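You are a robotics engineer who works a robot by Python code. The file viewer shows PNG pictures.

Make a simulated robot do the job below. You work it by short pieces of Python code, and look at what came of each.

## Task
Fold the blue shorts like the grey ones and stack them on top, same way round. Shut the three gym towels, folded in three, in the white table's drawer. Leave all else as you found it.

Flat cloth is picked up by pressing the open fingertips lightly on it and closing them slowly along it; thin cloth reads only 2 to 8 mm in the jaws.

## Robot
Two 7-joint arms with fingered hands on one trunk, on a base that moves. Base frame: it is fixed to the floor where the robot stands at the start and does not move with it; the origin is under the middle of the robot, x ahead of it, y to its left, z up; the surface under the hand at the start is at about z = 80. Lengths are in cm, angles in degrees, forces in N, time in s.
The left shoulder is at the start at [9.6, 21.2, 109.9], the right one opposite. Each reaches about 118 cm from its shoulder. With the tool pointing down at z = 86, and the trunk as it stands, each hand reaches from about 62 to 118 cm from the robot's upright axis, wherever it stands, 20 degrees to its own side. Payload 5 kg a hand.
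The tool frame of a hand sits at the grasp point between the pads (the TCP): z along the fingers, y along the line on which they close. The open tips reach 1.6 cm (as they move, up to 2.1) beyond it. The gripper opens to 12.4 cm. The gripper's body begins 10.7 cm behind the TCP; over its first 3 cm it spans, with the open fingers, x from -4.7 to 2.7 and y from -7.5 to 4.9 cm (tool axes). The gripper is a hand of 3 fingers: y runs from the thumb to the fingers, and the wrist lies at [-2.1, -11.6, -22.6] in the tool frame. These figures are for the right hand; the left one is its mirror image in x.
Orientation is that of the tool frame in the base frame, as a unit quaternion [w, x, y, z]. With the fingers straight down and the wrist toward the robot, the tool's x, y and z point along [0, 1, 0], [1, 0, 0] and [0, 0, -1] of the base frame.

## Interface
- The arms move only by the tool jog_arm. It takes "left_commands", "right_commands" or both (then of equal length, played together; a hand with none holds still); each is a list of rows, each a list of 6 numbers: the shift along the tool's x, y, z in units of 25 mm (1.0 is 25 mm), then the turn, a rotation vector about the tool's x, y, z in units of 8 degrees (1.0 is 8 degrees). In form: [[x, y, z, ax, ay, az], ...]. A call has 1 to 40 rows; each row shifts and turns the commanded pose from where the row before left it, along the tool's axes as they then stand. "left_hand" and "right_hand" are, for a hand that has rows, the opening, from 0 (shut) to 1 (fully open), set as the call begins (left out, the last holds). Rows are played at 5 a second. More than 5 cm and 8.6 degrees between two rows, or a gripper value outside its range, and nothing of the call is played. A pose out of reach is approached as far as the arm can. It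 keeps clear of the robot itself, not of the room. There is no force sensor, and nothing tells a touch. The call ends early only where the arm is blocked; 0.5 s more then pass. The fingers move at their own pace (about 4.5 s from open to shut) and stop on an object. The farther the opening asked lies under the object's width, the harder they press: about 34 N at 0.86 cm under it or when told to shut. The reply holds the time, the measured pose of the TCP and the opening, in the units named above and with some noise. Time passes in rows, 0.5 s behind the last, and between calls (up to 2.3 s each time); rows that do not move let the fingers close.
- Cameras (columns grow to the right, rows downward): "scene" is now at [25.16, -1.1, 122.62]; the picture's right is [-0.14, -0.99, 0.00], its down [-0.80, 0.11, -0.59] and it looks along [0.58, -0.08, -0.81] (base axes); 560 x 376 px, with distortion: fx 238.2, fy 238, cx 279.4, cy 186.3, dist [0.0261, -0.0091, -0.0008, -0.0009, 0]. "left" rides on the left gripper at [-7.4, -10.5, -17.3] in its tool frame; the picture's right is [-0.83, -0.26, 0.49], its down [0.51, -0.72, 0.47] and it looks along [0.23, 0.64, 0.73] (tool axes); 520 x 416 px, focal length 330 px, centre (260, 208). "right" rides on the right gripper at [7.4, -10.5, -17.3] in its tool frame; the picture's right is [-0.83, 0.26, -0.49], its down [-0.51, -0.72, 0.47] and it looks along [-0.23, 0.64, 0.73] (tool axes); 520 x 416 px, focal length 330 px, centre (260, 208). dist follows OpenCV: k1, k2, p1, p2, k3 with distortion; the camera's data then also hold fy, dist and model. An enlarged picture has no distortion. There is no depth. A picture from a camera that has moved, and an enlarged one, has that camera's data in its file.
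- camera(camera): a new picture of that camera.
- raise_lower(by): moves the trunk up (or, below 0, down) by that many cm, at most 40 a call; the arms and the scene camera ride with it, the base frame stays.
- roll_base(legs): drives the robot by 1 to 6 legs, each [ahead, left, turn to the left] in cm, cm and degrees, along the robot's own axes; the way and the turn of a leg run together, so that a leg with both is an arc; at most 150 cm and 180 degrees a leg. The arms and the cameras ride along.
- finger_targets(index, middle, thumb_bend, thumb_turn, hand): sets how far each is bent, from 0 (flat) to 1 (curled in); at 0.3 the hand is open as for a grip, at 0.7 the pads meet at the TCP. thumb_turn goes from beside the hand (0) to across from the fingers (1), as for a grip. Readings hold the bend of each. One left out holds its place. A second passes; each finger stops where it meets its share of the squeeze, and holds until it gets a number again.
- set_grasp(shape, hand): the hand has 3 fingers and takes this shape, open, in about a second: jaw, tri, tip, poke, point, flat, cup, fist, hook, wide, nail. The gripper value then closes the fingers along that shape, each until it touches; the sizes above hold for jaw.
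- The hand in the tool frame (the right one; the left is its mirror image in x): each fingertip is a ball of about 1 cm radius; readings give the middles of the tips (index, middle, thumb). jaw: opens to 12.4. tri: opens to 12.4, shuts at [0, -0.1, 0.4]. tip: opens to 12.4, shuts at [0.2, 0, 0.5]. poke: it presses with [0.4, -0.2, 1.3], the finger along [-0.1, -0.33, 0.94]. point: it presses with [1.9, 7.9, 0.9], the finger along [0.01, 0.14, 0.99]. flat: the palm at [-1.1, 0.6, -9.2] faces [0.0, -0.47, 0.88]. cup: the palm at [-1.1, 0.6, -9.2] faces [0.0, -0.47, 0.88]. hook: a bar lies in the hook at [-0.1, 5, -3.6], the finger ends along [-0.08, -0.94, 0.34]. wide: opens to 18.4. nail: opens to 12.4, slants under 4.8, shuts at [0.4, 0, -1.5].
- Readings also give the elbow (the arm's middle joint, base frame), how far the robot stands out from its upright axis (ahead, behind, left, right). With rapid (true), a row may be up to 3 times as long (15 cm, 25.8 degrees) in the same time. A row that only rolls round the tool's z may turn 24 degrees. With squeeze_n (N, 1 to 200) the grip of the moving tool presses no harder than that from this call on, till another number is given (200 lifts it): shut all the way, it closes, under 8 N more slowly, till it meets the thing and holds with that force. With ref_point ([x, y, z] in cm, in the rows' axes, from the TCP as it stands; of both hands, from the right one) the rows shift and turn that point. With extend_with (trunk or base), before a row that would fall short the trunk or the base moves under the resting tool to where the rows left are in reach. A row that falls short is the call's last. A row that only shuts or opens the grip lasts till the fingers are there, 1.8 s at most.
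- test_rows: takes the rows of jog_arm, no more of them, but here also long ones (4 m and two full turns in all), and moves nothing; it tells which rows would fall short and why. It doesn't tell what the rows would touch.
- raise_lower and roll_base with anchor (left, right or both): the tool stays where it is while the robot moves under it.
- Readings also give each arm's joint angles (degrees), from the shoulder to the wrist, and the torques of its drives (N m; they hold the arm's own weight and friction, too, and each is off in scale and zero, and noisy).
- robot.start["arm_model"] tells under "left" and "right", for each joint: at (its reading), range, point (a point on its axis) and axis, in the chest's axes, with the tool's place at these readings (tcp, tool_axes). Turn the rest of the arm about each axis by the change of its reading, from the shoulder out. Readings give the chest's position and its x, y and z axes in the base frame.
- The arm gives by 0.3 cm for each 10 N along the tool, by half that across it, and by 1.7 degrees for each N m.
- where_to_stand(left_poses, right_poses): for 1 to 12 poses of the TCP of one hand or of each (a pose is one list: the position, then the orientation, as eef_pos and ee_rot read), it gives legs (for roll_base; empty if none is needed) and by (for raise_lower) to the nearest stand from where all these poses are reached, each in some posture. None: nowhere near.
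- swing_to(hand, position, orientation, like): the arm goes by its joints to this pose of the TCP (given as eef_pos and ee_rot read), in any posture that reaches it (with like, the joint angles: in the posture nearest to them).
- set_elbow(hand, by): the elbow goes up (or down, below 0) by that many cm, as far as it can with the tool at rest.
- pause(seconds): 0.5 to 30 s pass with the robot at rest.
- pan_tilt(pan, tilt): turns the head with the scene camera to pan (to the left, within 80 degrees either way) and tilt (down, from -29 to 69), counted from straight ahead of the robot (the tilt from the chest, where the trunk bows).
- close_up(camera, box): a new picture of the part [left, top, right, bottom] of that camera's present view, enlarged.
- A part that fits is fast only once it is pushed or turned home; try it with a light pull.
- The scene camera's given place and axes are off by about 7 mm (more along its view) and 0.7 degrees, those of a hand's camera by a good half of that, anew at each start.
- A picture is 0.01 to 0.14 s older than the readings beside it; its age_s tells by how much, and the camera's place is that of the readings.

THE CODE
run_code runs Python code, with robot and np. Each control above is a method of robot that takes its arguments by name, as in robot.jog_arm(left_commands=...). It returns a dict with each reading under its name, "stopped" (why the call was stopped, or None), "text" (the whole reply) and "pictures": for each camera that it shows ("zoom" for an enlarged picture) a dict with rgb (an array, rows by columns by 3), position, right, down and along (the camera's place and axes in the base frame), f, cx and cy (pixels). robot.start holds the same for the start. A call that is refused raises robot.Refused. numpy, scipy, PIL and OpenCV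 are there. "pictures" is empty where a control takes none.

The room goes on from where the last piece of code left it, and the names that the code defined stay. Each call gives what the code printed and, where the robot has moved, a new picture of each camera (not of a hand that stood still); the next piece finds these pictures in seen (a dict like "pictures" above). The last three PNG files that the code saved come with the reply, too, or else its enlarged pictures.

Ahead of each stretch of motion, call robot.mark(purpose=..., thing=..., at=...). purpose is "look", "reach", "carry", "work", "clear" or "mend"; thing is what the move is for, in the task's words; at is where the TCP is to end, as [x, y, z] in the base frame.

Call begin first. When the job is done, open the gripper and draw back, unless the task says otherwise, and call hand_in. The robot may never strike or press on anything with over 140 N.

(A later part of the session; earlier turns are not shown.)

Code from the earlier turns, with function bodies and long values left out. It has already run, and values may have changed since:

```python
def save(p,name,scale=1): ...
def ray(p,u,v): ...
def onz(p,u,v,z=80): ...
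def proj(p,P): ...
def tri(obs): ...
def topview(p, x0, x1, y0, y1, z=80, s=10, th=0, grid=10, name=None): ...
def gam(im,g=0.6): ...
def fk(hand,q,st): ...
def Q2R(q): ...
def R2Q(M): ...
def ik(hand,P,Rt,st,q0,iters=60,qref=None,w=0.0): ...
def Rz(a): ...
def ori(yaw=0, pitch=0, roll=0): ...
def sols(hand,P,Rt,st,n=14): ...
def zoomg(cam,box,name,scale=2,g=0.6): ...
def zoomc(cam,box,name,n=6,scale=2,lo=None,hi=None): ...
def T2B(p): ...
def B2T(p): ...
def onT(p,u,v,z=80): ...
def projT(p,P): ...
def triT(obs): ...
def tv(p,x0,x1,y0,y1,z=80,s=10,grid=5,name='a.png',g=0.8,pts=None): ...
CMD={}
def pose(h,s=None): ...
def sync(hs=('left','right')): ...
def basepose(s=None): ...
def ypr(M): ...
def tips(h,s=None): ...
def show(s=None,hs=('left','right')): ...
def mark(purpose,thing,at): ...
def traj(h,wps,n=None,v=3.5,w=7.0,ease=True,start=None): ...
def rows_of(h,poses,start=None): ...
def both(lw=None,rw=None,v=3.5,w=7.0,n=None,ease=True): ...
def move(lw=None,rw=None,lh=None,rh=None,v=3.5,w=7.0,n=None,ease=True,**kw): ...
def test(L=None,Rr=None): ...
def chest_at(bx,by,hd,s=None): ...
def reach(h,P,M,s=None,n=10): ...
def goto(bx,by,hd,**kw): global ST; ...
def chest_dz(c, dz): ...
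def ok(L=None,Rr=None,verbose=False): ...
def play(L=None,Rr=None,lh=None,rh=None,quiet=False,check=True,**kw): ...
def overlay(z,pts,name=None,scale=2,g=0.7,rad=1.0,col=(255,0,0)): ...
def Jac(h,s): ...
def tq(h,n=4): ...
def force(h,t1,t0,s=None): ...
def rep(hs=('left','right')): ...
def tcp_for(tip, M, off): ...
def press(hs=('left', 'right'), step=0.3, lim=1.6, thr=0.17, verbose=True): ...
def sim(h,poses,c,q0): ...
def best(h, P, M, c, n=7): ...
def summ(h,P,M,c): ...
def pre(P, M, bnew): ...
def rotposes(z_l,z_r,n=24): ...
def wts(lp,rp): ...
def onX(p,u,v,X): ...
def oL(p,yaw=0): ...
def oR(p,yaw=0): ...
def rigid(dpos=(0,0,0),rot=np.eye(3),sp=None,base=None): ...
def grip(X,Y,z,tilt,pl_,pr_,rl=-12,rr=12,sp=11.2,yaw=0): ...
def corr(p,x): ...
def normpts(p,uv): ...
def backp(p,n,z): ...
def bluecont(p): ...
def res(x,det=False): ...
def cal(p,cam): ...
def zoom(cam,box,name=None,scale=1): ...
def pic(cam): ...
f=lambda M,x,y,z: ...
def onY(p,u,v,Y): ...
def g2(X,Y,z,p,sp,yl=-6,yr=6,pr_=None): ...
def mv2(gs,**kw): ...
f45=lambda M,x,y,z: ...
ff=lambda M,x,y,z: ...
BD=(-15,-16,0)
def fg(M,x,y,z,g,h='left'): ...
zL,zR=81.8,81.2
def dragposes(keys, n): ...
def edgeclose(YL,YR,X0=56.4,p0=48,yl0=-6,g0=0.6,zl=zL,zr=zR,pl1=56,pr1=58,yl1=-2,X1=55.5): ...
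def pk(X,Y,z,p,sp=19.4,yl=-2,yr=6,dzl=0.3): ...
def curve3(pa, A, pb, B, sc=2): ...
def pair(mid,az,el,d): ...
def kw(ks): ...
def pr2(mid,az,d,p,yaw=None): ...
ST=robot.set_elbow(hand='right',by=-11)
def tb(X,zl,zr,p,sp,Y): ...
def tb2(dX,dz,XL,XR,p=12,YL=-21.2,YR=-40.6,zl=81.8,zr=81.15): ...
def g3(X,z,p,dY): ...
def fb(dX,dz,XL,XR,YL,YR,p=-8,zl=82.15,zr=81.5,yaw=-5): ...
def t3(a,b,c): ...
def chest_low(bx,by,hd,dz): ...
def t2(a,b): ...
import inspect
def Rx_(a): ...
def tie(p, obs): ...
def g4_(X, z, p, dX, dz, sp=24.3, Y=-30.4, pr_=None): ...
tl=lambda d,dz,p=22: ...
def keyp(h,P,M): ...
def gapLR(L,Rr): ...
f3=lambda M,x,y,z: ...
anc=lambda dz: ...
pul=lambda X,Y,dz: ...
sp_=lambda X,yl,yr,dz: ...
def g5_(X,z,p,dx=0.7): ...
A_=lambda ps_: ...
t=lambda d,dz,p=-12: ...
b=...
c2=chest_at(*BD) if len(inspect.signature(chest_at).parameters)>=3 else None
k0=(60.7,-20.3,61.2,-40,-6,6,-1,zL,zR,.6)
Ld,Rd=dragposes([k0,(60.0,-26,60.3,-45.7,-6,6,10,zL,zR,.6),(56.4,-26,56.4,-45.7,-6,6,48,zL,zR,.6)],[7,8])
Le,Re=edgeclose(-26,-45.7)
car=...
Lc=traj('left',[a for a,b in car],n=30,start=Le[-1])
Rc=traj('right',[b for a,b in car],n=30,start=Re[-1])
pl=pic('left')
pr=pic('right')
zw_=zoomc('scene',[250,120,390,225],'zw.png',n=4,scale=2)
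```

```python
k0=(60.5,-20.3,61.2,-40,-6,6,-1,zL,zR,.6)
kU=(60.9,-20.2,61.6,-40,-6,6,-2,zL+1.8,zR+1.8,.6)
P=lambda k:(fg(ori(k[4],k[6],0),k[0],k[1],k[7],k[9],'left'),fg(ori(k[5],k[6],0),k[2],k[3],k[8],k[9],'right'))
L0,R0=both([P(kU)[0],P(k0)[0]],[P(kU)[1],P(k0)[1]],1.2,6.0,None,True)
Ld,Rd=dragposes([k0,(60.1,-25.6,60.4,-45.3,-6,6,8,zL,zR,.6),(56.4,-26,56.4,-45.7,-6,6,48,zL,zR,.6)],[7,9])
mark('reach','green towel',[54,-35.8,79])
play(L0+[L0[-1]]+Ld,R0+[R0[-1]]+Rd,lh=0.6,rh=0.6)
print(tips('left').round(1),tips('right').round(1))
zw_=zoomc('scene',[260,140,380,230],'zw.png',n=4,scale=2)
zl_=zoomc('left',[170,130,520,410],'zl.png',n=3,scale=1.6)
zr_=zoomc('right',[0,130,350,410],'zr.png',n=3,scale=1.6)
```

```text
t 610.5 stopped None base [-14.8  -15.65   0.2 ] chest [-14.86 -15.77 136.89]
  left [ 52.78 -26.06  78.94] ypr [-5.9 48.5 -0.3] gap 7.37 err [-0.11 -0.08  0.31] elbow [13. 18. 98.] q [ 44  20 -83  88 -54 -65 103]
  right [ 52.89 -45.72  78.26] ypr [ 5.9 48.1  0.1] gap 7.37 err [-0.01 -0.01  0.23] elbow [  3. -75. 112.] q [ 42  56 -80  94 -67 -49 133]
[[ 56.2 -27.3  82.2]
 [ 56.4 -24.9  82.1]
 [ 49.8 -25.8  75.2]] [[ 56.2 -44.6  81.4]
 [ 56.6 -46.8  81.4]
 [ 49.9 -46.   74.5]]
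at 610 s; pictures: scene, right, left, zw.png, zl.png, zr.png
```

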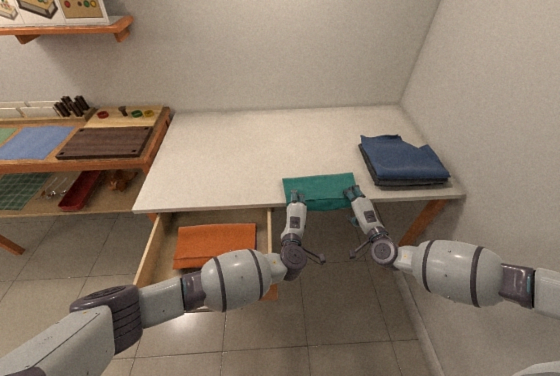

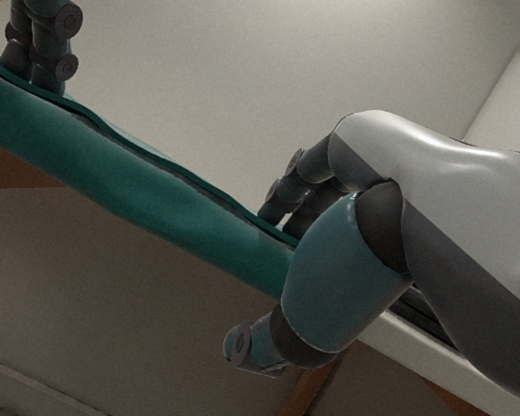

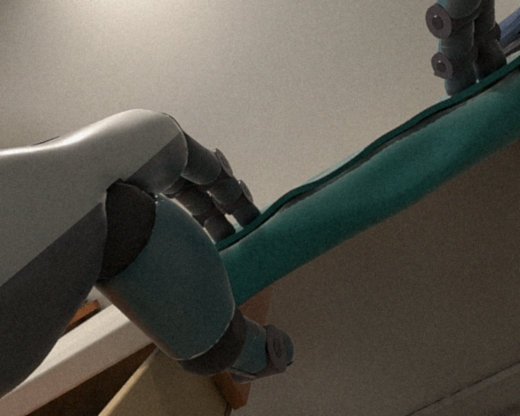

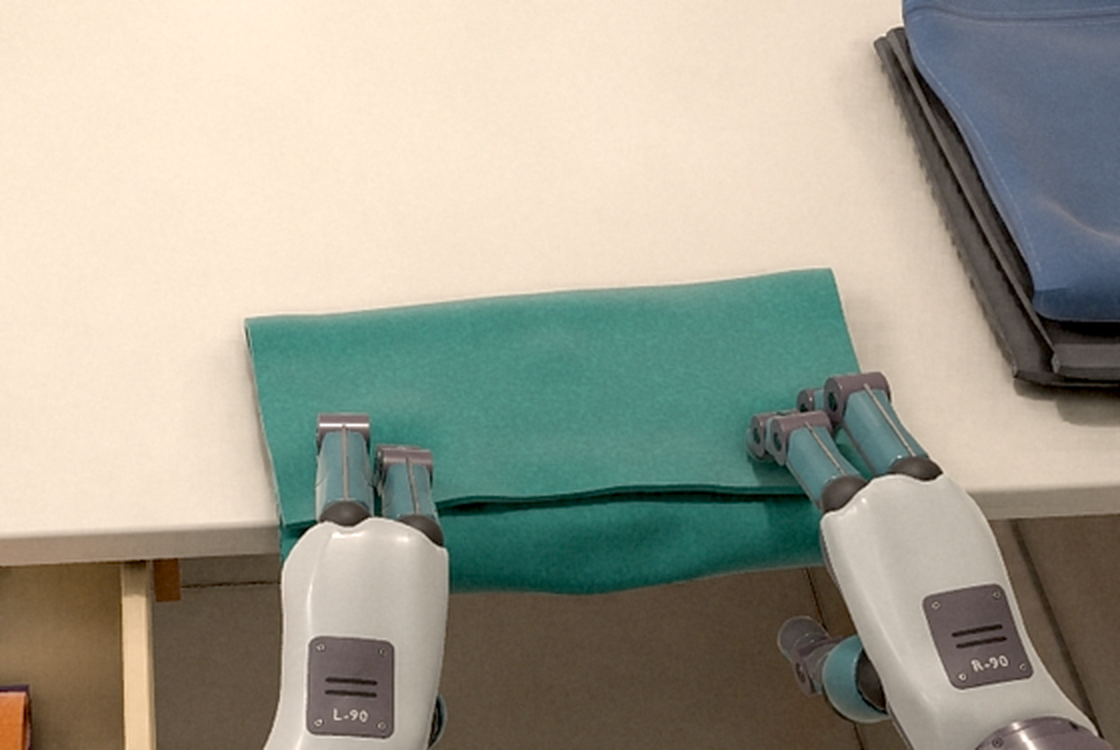

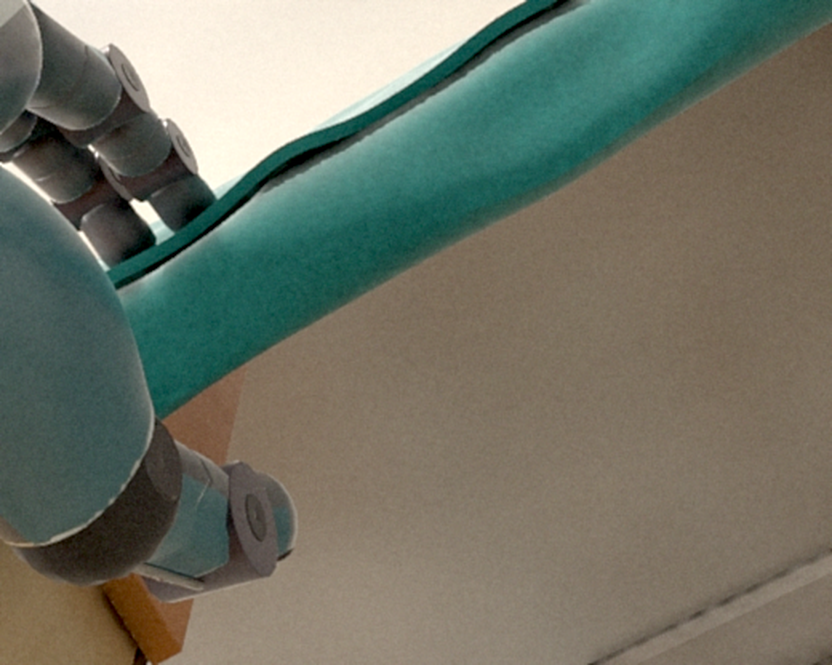

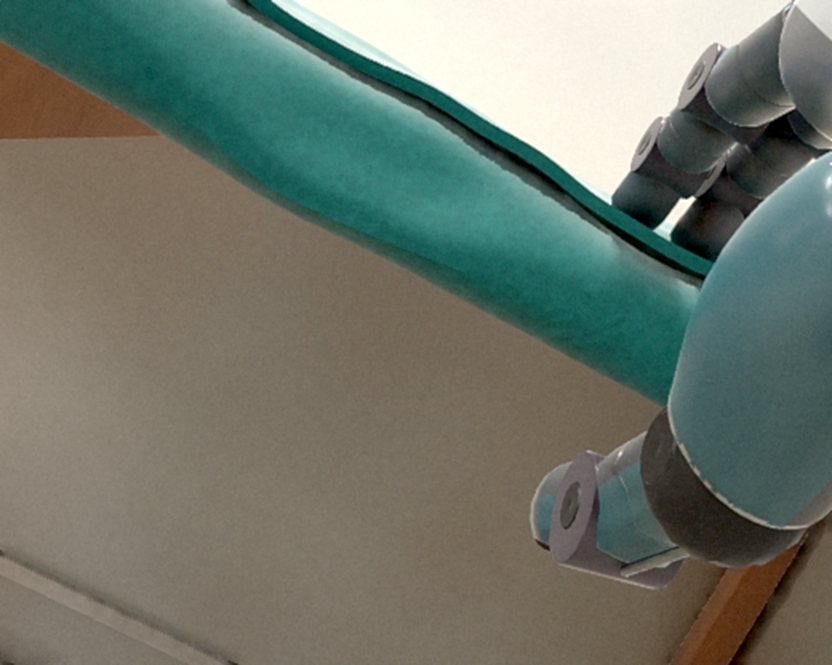

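```python
s=1.6
sc_=lambda pts:[(u*2/s,v*2/s) for u,v in pts]
low=[(450,592),(520,591),(590,594),(660,586),(730,575),(820,563)]
print('left');curve3(zl_,sc_([(170,412),(260,352),(400,272),(560,185),(680,115)]),zw_,[(290,590),(370,591)]+low)
print('right');curve3(zr_,sc_([(660,402),(560,348),(420,268),(280,200),(140,125)]),zw_,low+[(900,553)])
top=[(285,523),(440,500),(520,494),(600,489),(670,484),(730,487),(800,487),(880,483)]
print('outer edge');curve3(zl_,sc_([(115,280),(190,235),(280,155),(400,100)]),zw_,top)
curve3(zr_,sc_([(705,270),(620,220),(540,165),(420,92)]),zw_,top)
print(B2T(zl_['position']),B2T(zr_['position']))
for Y,p,pts in ((-26,zl_,[(170,412),(260,352)]),(-45.7,zr_,[(660,402),(560,348)])):
    for X in (50,52,54): print(X,[onX(p,u/s,v/s,X).round(1) for u,v in pts])
```

```text
left
(212.5, 515.0) -> [337. 591.] [ 53.  -24.3  77.7] 0.03
(325.0, 440.0) -> [408. 591.] [ 52.5 -27.5  78.1] 0.03
(500.0, 340.0) -> [495. 591.] [ 52.2 -31.6  78.2] 0.02
(700.0, 231.25) -> [590. 594.] [ 51.7 -35.9  78.2] 0.02
(850.0, 143.75) -> [656. 586.] [ 51.9 -39.   78.2] 0.0
right
(825.0, 502.5) -> [823. 563.] [ 53.2 -47.3  77.6] 0.0
(700.0, 435.0) -> [756. 572.] [ 52.9 -44.   77.6] 0.0
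(525.0, 335.0) -> [669. 585.] [ 52.3 -39.7  77.7] 0.02
(350.0, 250.0) -> [588. 594.] [ 52.2 -35.9  77.5] 0.03
(175.0, 156.25) -> [499. 591.] [ 52.8 -31.9  77.2] 0.01
outer edge
(143.75, 350.0) -> [340. 515.] [ 54.5 -24.5  81.5] 0.02
(237.5, 293.75) -> [394. 507.] [ 54.8 -27.   81.5] 0.01
(350.0, 193.75) -> [473. 498.] [ 54.6 -30.5  82.2] 0.04
(500.0, 125.0) -> [548. 492.] [ 55.  -34.1  81.7] 0.01
(881.25, 337.5) -> [824. 486.] [ 54.8 -46.9  81.3] 0.02
(775.0, 275.0) -> [759. 487.] [ 55.  -44.   81.3] 0.02
(675.0, 206.25) -> [695. 485.] [ 55.2 -41.   81.5] 0.04
(525.0, 115.0) -> [608. 488.] [ 55.2 -37.   81.5] 0.02
[ 32.5  -31.36  82.51] [ 31.92 -40.36  82.37]
50 [array([ 50. , -25.4,  78.5]), array([ 50. , -28. ,  78.6])]
52 [array([ 52. , -24.7,  78. ]), array([ 52. , -27.6,  78.2])]
54 [array([ 54. , -24. ,  77.5]), array([ 54. , -27.2,  77.8])]
50 [array([ 50. , -46.3,  78.3]), array([ 50. , -43.5,  78.2])]
52 [array([ 52. , -46.9,  77.8]), array([ 52. , -43.9,  77.8])]
54 [array([ 54. , -47.6,  77.4]), array([ 54. , -44.2,  77.3])]
at 610 s; pictures: none, as the robot has not moved
```

```python
def ec(g,pL,pR,X,dz,ylL=-2): return fg(ori(ylL,pL,0),X,-26,zL+dz,g,'left'),fg(ori(6,pR,0),X,-45.7,zR+dz,g,'right')
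rows=[]
for i in range(1,10):
    g=max(0.27,0.6-0.222*(0.2*i+0.2));a=min(1,i/4);b=np.clip((0.36-g)/0.27,0,1)
    rows.append(ec(g,48+13*a-4*b,48+14*a-4*b,56.4+0.2*a-1.1*b,0.3*b,-6+4*a))
L=[r[0] for r in rows];Rr=[r[1] for r in rows]
o=sim('left',L,ST,ST['left_joint angles'])
i=4;pts=o[i][2];print(o[i][0].round(),pts.round(1))
o2=sim('right',Rr,ST,ST['right_joint angles']);print(o2[i][0].round(),o2[i][2][5:].round(1),gapLR(L,Rr))
for r,ii in zip(rows,range(1,10)):
    g=max(0.27,0.6-0.222*(0.2*ii+0.2));print((r[0][0]+r[0][1]@[0,-1.1-6.1*g,0.35]).round(1),(r[1][0]+r[1][1]@[0,-1.1-6.1*g,0.35]).round(1))
Lo,Ro=edgeclose(-26,-45.7);print(sim('left',Lo,ST,ST['left_joint angles'])[5][2].round(1))
```

```text
[ 43.  15. -84.  78. -69. -71. 113.] [[-12.9  -3.  136.5]
 [-12.9   5.4 136.5]
 [ -5.4   9.1 124.9]
 [ 13.   14.3  97.2]
 [ 19.4   3.4  89.9]
 [ 29.3 -23.3  80.4]
 [ 34.8 -23.5  81.1]]
[ 40.  51. -79.  85. -83. -59. 145.] [[ 29.6 -50.3  79.3]
 [ 35.  -49.8  80.1]] 7.38368222802768
[ 51.1 -25.9  75.4] [ 51.1 -45.9  74.7]
[ 51.8 -26.   75.5] [ 51.9 -45.8  74.9]
[ 52.6 -26.1  75.7] [ 52.6 -45.8  75.1]
[ 53.2 -26.2  76. ] [ 53.3 -45.7  75.3]
[ 53.3 -26.2  76.5] [ 53.4 -45.7  75.8]
[ 53.4 -26.2  77.1] [ 53.4 -45.6  76.4]
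[ 53.4 -26.3  77.3] [ 53.5 -45.6  76.6]
[ 53.4 -26.3  77.3] [ 53.5 -45.6  76.6]
[ 53.4 -26.3  77.3] [ 53.5 -45.6  76.6]
[[-12.9  -3.  136.5]
 [-12.9   5.4 136.5]
 [ -5.4   9.4 125. ]
 [ 13.1  15.4  97.5]
 [ 19.4   4.   90.9]
 [ 29.1 -23.3  82.9]
 [ 34.6 -23.5  83.2]]
at 610 s; pictures: none, as the robot has not moved
```

```python
rows=[]
for i in range(1,9):
    g=max(0.27,0.6-0.222*(0.2*i+0.2));a=min(1,i/4);b=np.clip((0.36-g)/0.27,0,1)
    rows.append(ec(g,48+9*a-1*b,48+11*a-2*b,56.4+0.45*a-1.35*b,0.35*b,-6+4*a))
mark('reach','green towel',[54.3,-35.8,80.5])
play([r[0] for r in rows],[r[1] for r in rows],lh=0.27,rh=0.27)
print(tips('left').round(1),tips('right').round(1))
zl_=zoomc('left',[170,170,420,370],'zl.png',n=3,scale=1.6)
zr_=zoomc('right',[100,170,350,370],'zr.png',n=3,scale=1.6)
zw_=zoomc('scene',[270,160,370,235],'zw.png',n=4,scale=1.6)
```

```text
t 612.6 stopped None base [-14.81 -15.64   0.2 ] chest [-15.01 -15.71 136.88]
  left [ 54.29 -26.38  80.39] ypr [-1.9 57.3 -0.4] gap 2.42 err [-0.24 -0.09  0.44] elbow [13. 15. 97.] q [ 43  16 -82  82 -64 -70 108]
  right [ 54.3  -45.5   79.59] ypr [ 5.9 58.6  0.3] gap 2.69 err [-0.27  0.04  0.29] elbow [  4. -73. 109.] q [ 40  53 -79  89 -80 -56 142]
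[[ 55.9 -27.3  82.1]
 [ 56.1 -24.9  82.5]
 [ 53.7 -26.4  79.1]] [[ 55.8 -44.5  81.3]
 [ 56.  -47.   81.3]
 [ 53.4 -45.5  77.7]]
at 613 s; pictures: scene, right, left, zl.png, zr.png, zw.png
```

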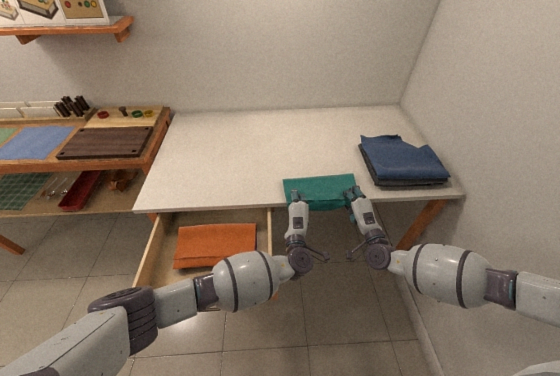

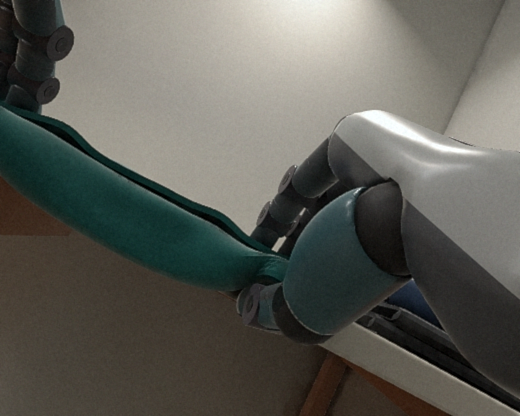

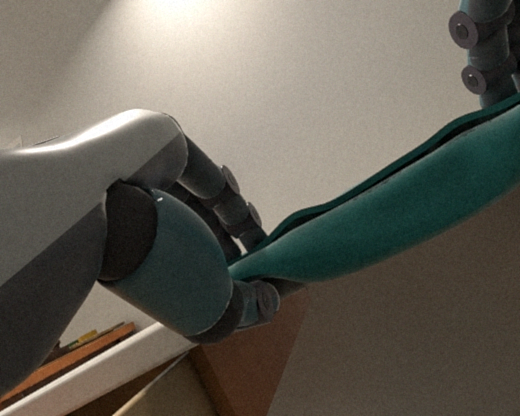

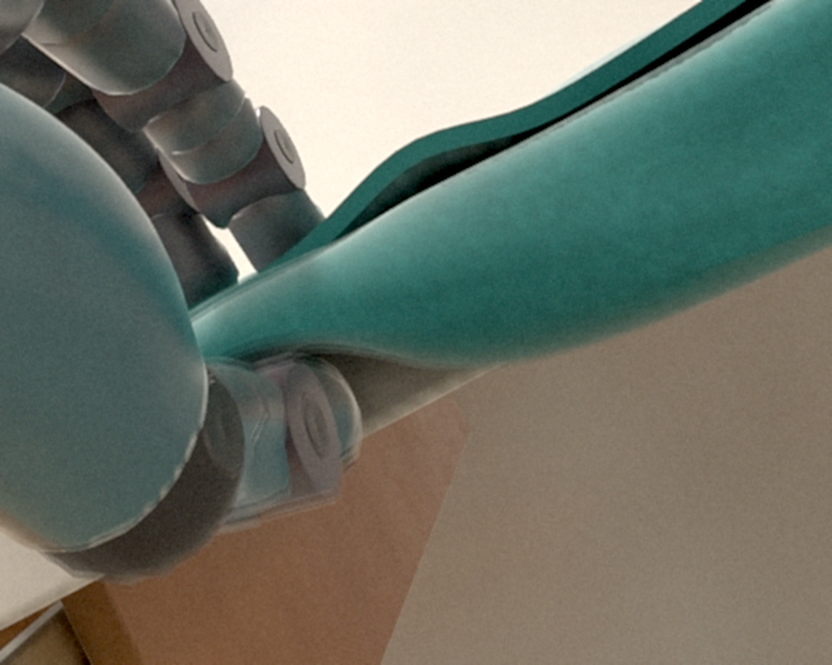

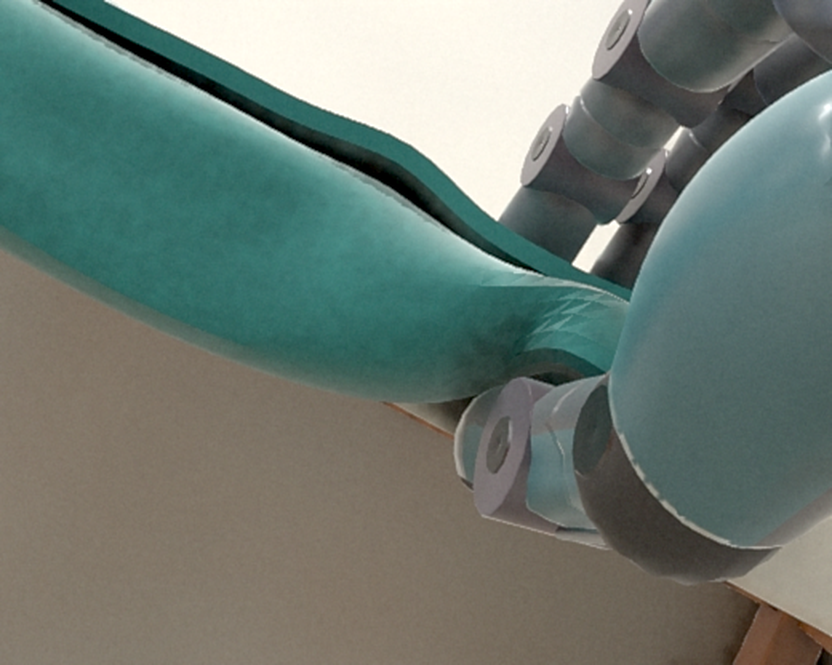

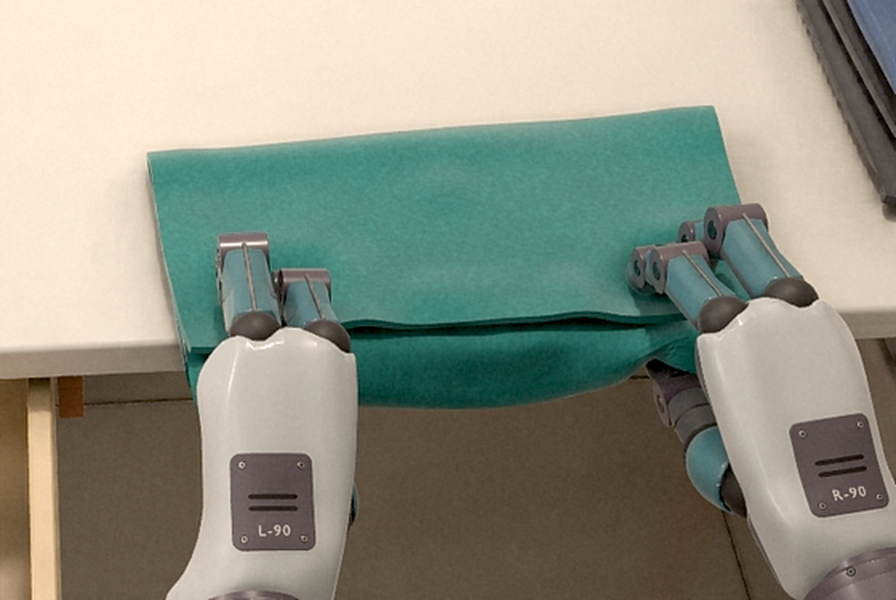

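```python
rows=[ec(g,56,57.5,X,dz) for g,X,dz in ((0.2,56.0,0.25),(0.15,55.75,0.35),(0.11,55.55,0.42),(0.09,55.5,0.45),(0.09,55.5,0.45),(0.09,55.5,0.45),(0.09,55.5,0.45))]
play([r[0] for r in rows],[r[1] for r in rows],lh=0,rh=0)
print(tips('left').round(1),tips('right').round(1),ST['left_fingertips'],ST['right_fingertips'])
zl_=zoomc('left',[170,170,420,370],'zl.png',n=3,scale=1.6)
zr_=zoomc('right',[100,170,350,370],'zr.png',n=3,scale=1.6)
zw_=zoomc('scene',[270,160,370,235],'zw.png',n=4,scale=1.6)
```

```text
t 614.9 stopped None base [-14.8  -15.64   0.2 ] chest [-14.83 -15.76 136.89]
  left [ 54.19 -26.35  81.43] ypr [-1.7 56.6 -0.6] gap 1.54 err [-0.04 -0.05  0.21] elbow [13. 16. 98.] q [ 44  17 -82  84 -63 -70 107]
  right [ 54.13 -45.45  80.67] ypr [ 5.7 57.7  0.5] gap 1.99 err [-0.11  0.03  0.08] elbow [  3. -74. 110.] q [ 40  54 -78  91 -78 -55 140]
[[ 55.6 -27.6  82.7]
 [ 55.7 -24.7  82.9]
 [ 53.9 -26.5  80.9]] [[ 55.3 -44.5  82. ]
 [ 55.7 -46.7  81.9]
 [ 53.4 -45.5  78.9]] [[-1.19, 1.89, 0.53], [1.67, 2.0, 0.36], [-0.15, -0.61, 0.06]] [[0.79, 1.76, 0.37], [-1.45, 1.79, 0.56], [0.04, -1.87, 0.3]]
at 615 s; pictures: scene, right, left, zl.png, zr.png, zw.png
```

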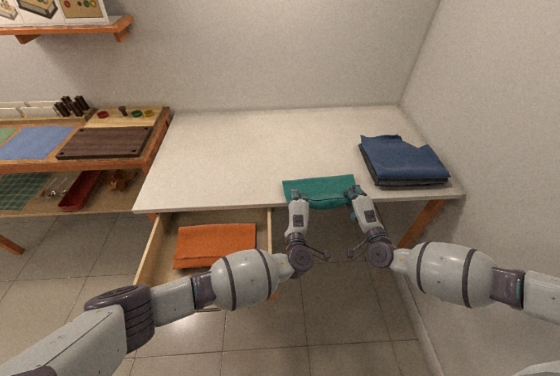

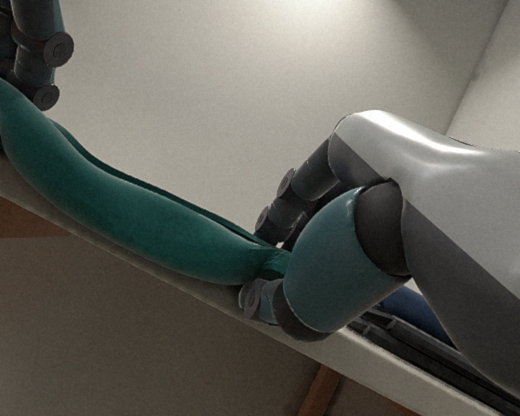

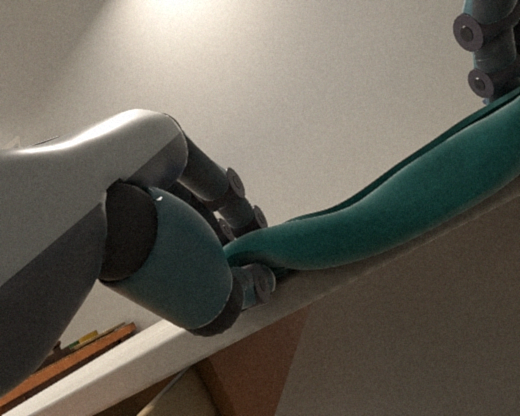

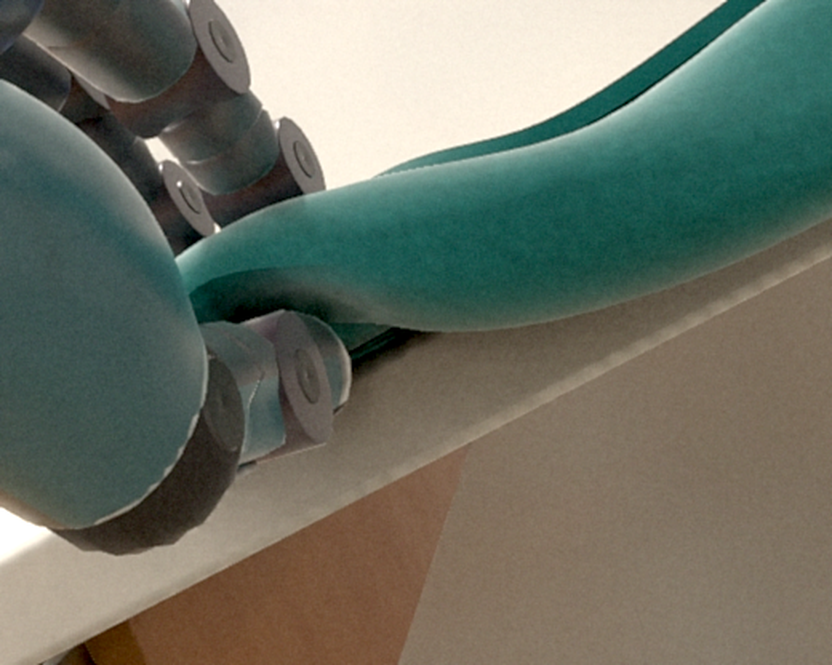

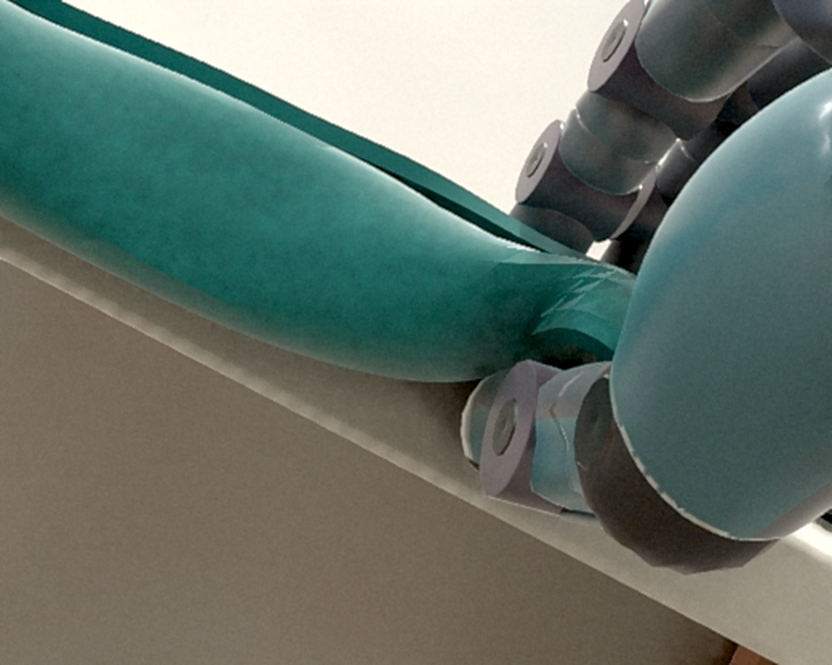

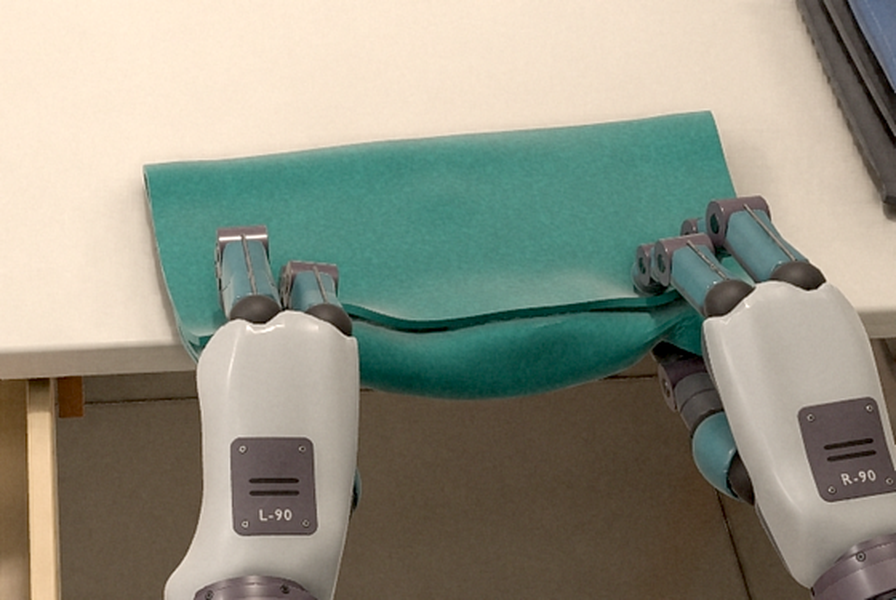

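```python
mark('carry','green towel',[49.5,6,89.5])
mv2([pk(53.2,-35.85,81.7,56.5,19.2),pk(52.8,-35.8,83.2,55.5,19.4),pk(52.8,-35.7,85.2,54,19.5)],n=6)
print(ST['left_fingertips'],ST['right_fingertips'])
zl_=zoomc('left',[170,170,420,370],'zl.png',n=3,scale=1.6)
zr_=zoomc('right',[100,170,350,370],'zr.png',n=3,scale=1.6)
zw_=zoomc('scene',[270,155,370,230],'zw.png',n=4,scale=1.6)
```

```text
t 616.8 stopped None base [-14.8  -15.64   0.2 ] chest [-14.83 -15.78 136.92]
  left [ 52.75 -25.96  85.49] ypr [-1.9 54.2 -0.4] gap 1.27 err [-0.05 -0.01 -0.01] elbow [13. 18. 98.] q [ 44  19 -81  93 -57 -72  99]
  right [ 52.82 -45.46  84.93] ypr [ 5.8 54.1  0.1] gap 1.39 err [ 0.02 -0.01  0.03] elbow [  2. -76. 113.] q [ 42  59 -78 101 -69 -52 132]
[[-0.3, 1.84, 0.46], [1.58, 1.92, 0.36], [0.22, -0.65, 0.11]] [[0.77, 1.47, 0.48], [-1.49, 1.47, 0.4], [-0.01, -1.42, 0.35]]
at 617 s; pictures: scene, right, left, zl.png, zr.png, zw.png
```

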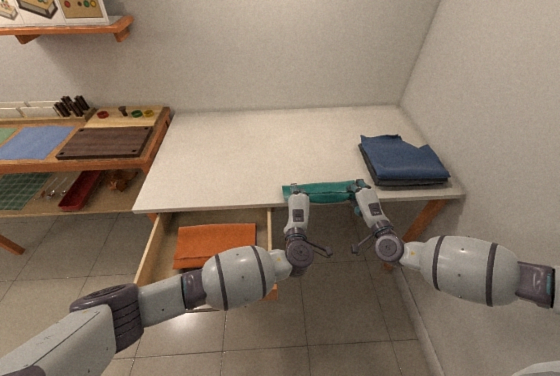

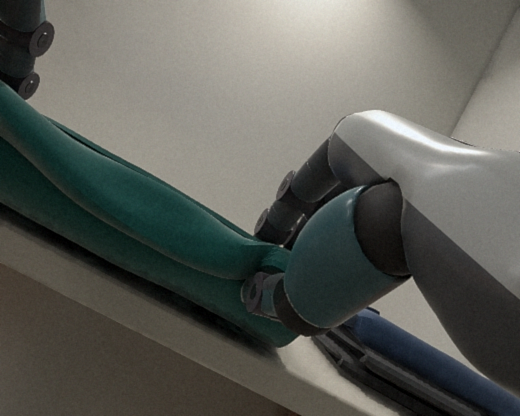

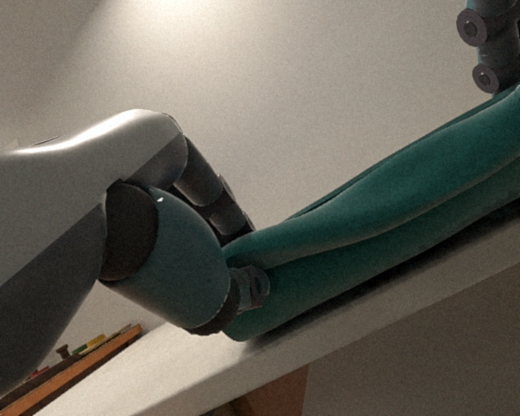

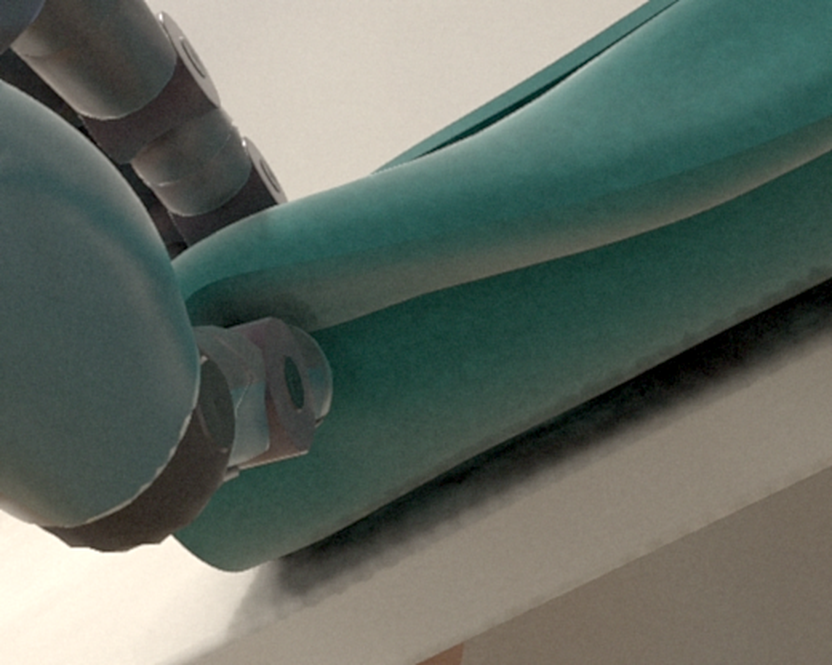

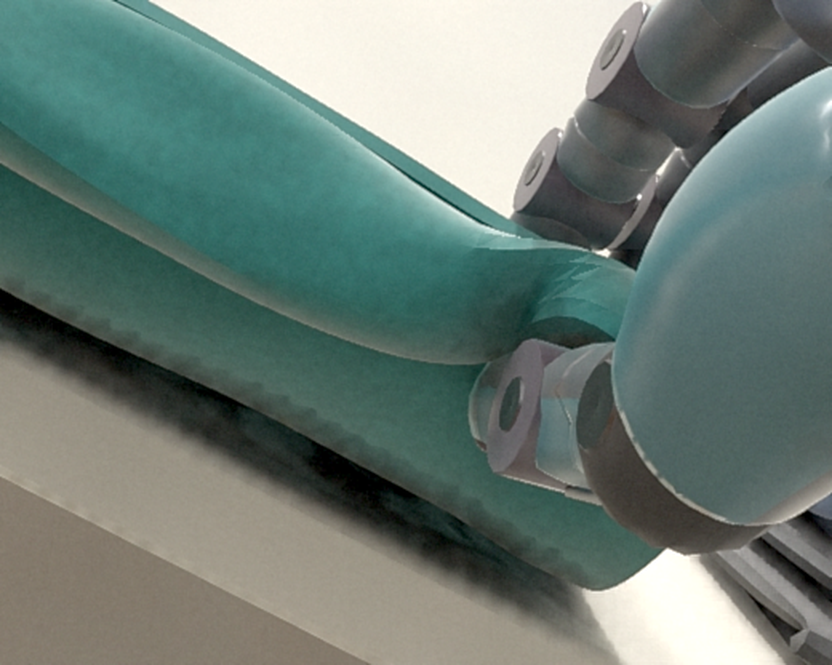

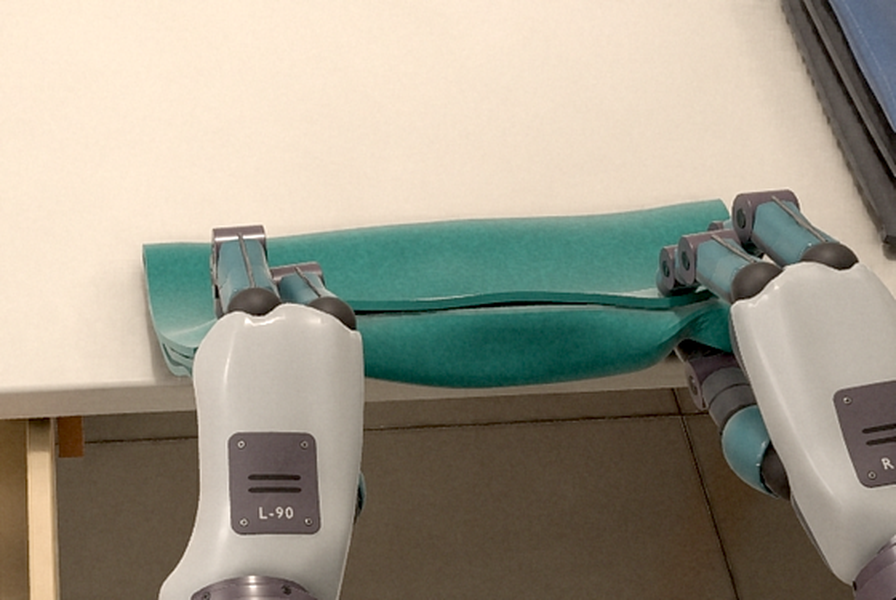

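```python
mv2([pk(51.8,-32,91.5,50,19.5),pk(49.8,-14,93,46,19.5),pk(49.5,1,92,45,19.5),pk(49.8,5.8,89.5,45,19.5)],v=2.8)
ps=pic('scene')
zw_=zoomc('scene',[130,150,310,300],'zw.png',n=4,scale=2)
zl_=zoomc('left',[120,130,520,416],'zl.png',n=3,scale=1.6)
zr_=zoomc('right',[0,130,400,416],'zr.png',n=3,scale=1.6)
```

```text
t 621.6 stopped None base [-14.8  -15.64   0.2 ] chest [-14.82 -15.75 136.9 ]
  left [49.71 15.51 89.84] ypr [-2.2 45.1 -0. ] gap 1.22 err [-0.09 -0.04  0.04] elbow [ -1.  48. 117.] q [ 40  66 -71 114 -48 -50 115]
  right [49.83 -3.98 89.3 ] ypr [ 5.8 44.9  0.2] gap 1.28 err [ 0.03 -0.03  0.1 ] elbow [ 16. -52. 101.] q [ 48  22 -82 104 -42 -73  89]
at 622 s; pictures: scene, right, left, zw.png, zl.png, zr.png
```

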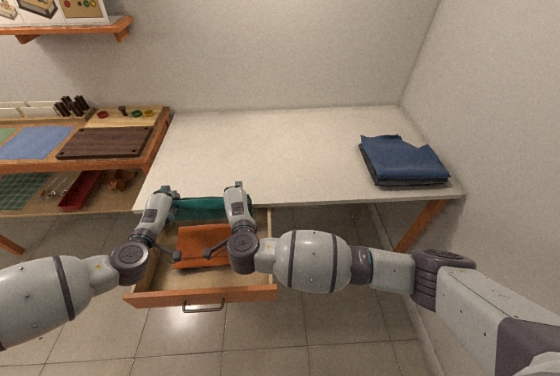

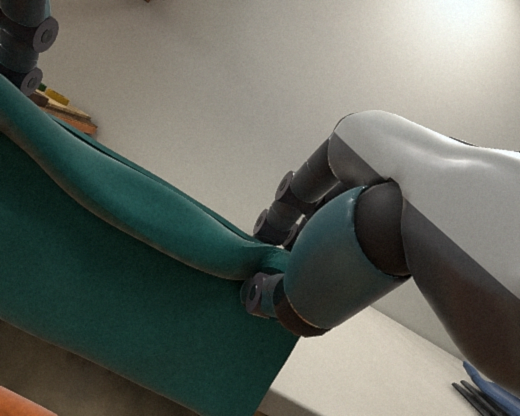

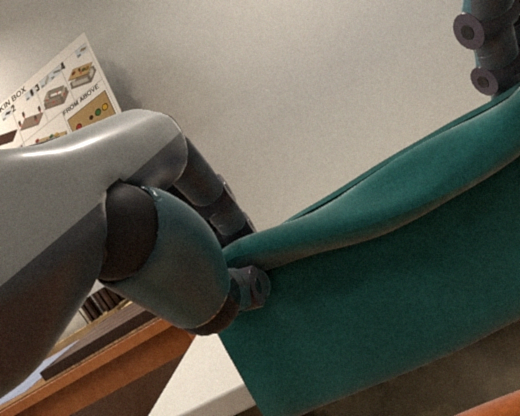

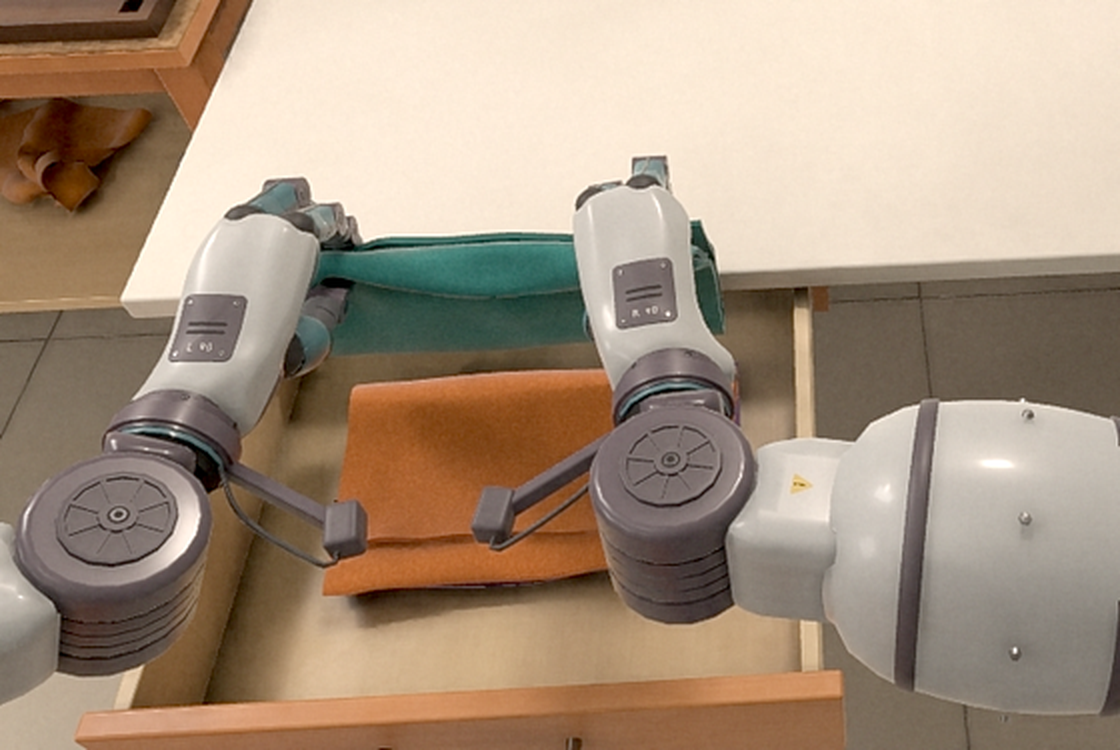

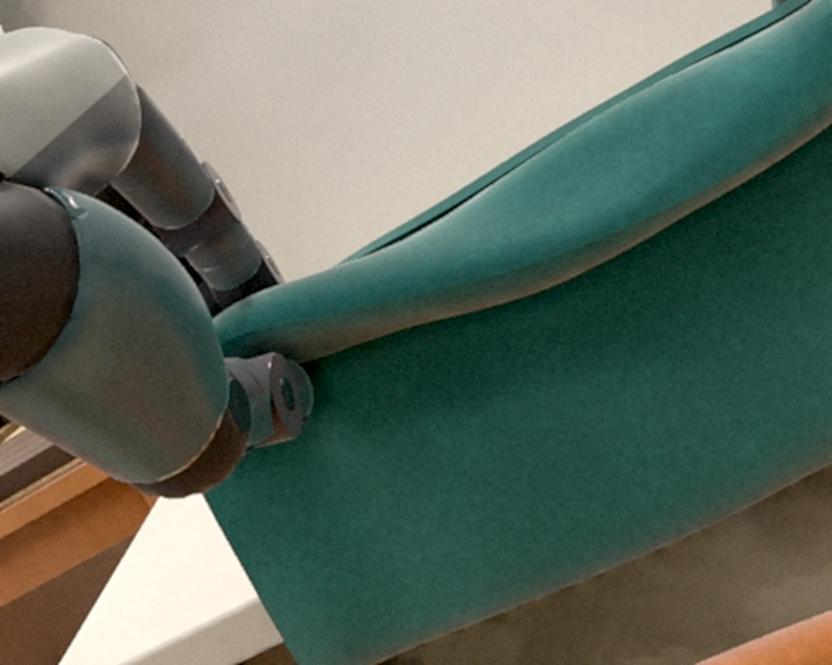

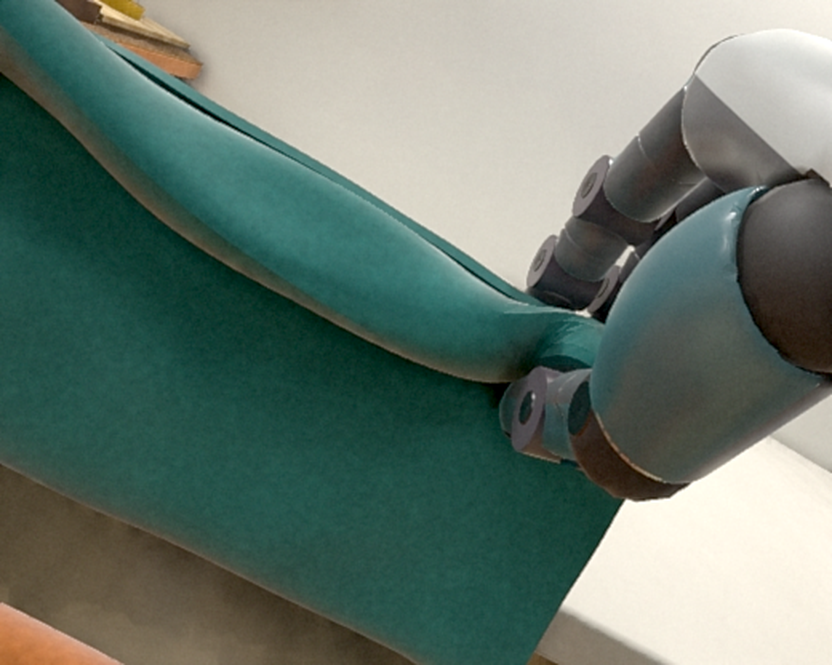

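```python
s=1.6
print('green low');curve3(zl_,sc_([(400,658),(520,612),(650,552),(800,480)]),zw_,[(335,355),(420,352),(500,347),(585,342),(720,335)])
curve3(zr_,sc_([(10,470),(150,535),(300,605),(400,655)]),zw_,[(335,355),(420,352),(500,347),(585,342),(720,335)])
print('orange far');curve3(zl_,sc_([(710,660),(770,635),(825,616)]),zw_,[(355,386),(430,378),(500,372),(600,370),(735,368)])
curve3(zr_,sc_([(5,606),(60,632),(110,660)]),zw_,[(355,386),(430,378),(500,372),(600,370),(735,368)])
print([onT(zw_,u/2,v/2,72.5).round(1) for u,v in ((355,386),(500,372),(325,594),(450,586),(600,572),(400,540))])
print('roll');curve3(zl_,sc_([(330,355),(450,315),(560,283),(700,205)]),zw_,[(325,283),(400,292),(470,299),(520,296),(578,287)])
curve3(zr_,sc_([(480,382),(350,335),(220,262),(120,185)]),zw_,[(325,283),(400,292),(470,299),(520,296),(578,287),(640,275)])
```

```text
green low
(500.0, 822.5) -> [364. 354.] [49.9 17.3 79.8] 0.02
(650.0, 765.0) -> [421. 352.] [50.  13.2 79.5] 0.02
(812.5, 690.0) -> [480. 348.] [50.   8.8 79.6] 0.01
(1000.0, 600.0) -> [541. 345.] [49.8  4.3 79.8] 0.0
(12.5, 587.5) -> [485. 348.] [51.5  9.2 77.4] 0.03
(187.5, 668.75) -> [550. 344.] [51.3  4.2 77.8] 0.01
(375.0, 756.25) -> [620. 340.] [51.  -1.2 78.2] 0.02
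(500.0, 818.75) -> [670. 338.] [50.8 -5.  78.4] 0.03
orange far
(887.5, 825.0) -> [496. 372.] [51.3  9.  74.4] 0.0
(962.5, 793.75) -> [522. 372.] [51.2  7.  74.6] 0.02
(1031.25, 770.0) -> [542. 371.] [51.   5.4 74.7] 0.03
(6.25, 757.5) -> [525. 371.] [53.1  7.5 71.6] 0.06
(75.0, 790.0) -> [552. 371.] [52.9  5.4 71.8] 0.02
(137.5, 825.0) -> [579. 370.] [53.   3.3 71.5] 0.03
[array([52.1, 20.6, 72.5]), array([52.6,  9.4, 72.5]), array([35. , 19. , 72.5]), array([35.1, 10.4, 72.5]), array([35.4,  0. , 72.5]), array([38.7, 14.6, 72.5])]
roll
(412.5, 443.75) -> [368. 288.] [47.9 13.3 90. ] 0.01
(562.5, 393.75) -> [419. 294.] [47.6 10.  89.5] 0.03
(700.0, 353.75) -> [464. 298.] [47.5  7.3 88.9] 0.0
(875.0, 256.25) -> [518. 296.] [47.4  3.7 89. ] 0.02
(600.0, 477.5) -> [604. 282.] [48.4 -1.9 88.7] 0.01
(437.5, 418.75) -> [548. 292.] [48.4  2.  88. ] 0.01
(275.0, 327.5) -> [488. 298.] [48.1  6.  88.1] 0.01
(150.0, 231.25) -> [439. 296.] [48.1  9.2 88.5] 0.02
at 622 s; pictures: none, as the robot has not moved
```

```python
Y_=5.8
mv2([pk(51.3,Y_,85.7,45,19.5),pk(51.2,Y_,82.5,42,19.5),pk(48.6,Y_,79.5,37,19.5),pk(45.2,Y_,77.5,34,19.5),pk(42.2,Y_,76.7,33,19.5)],v=1.8)
zw_=zoomc('scene',[130,170,300,300],'zw.png',n=4,scale=2)
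zl_=zoomc('left',[120,100,520,416],'zl.png',n=3,scale=1.6)
zr_=zoomc('right',[0,100,400,416],'zr.png',n=3,scale=1.6)
```

```text
t 624.5 stopped None base [-14.8  -15.64   0.2 ] chest [-14.81 -15.76 136.91]
  left [42.22 15.58 77.04] ypr [-2. 33. -0.] gap 1.04 err [0.02 0.03 0.04] elbow [ -2.  47. 115.] q [ 34  64 -76 110 -46 -49 115]
  right [42.21 -4.   76.48] ypr [ 5.8 33.1  0.2] gap 0.99 err [ 0.01 -0.05  0.08] elbow [ 11. -51.  97.] q [ 42  21 -85 100 -38 -73  92]
at 625 s; pictures: scene, right, left, zw.png, zl.png, zr.png
```

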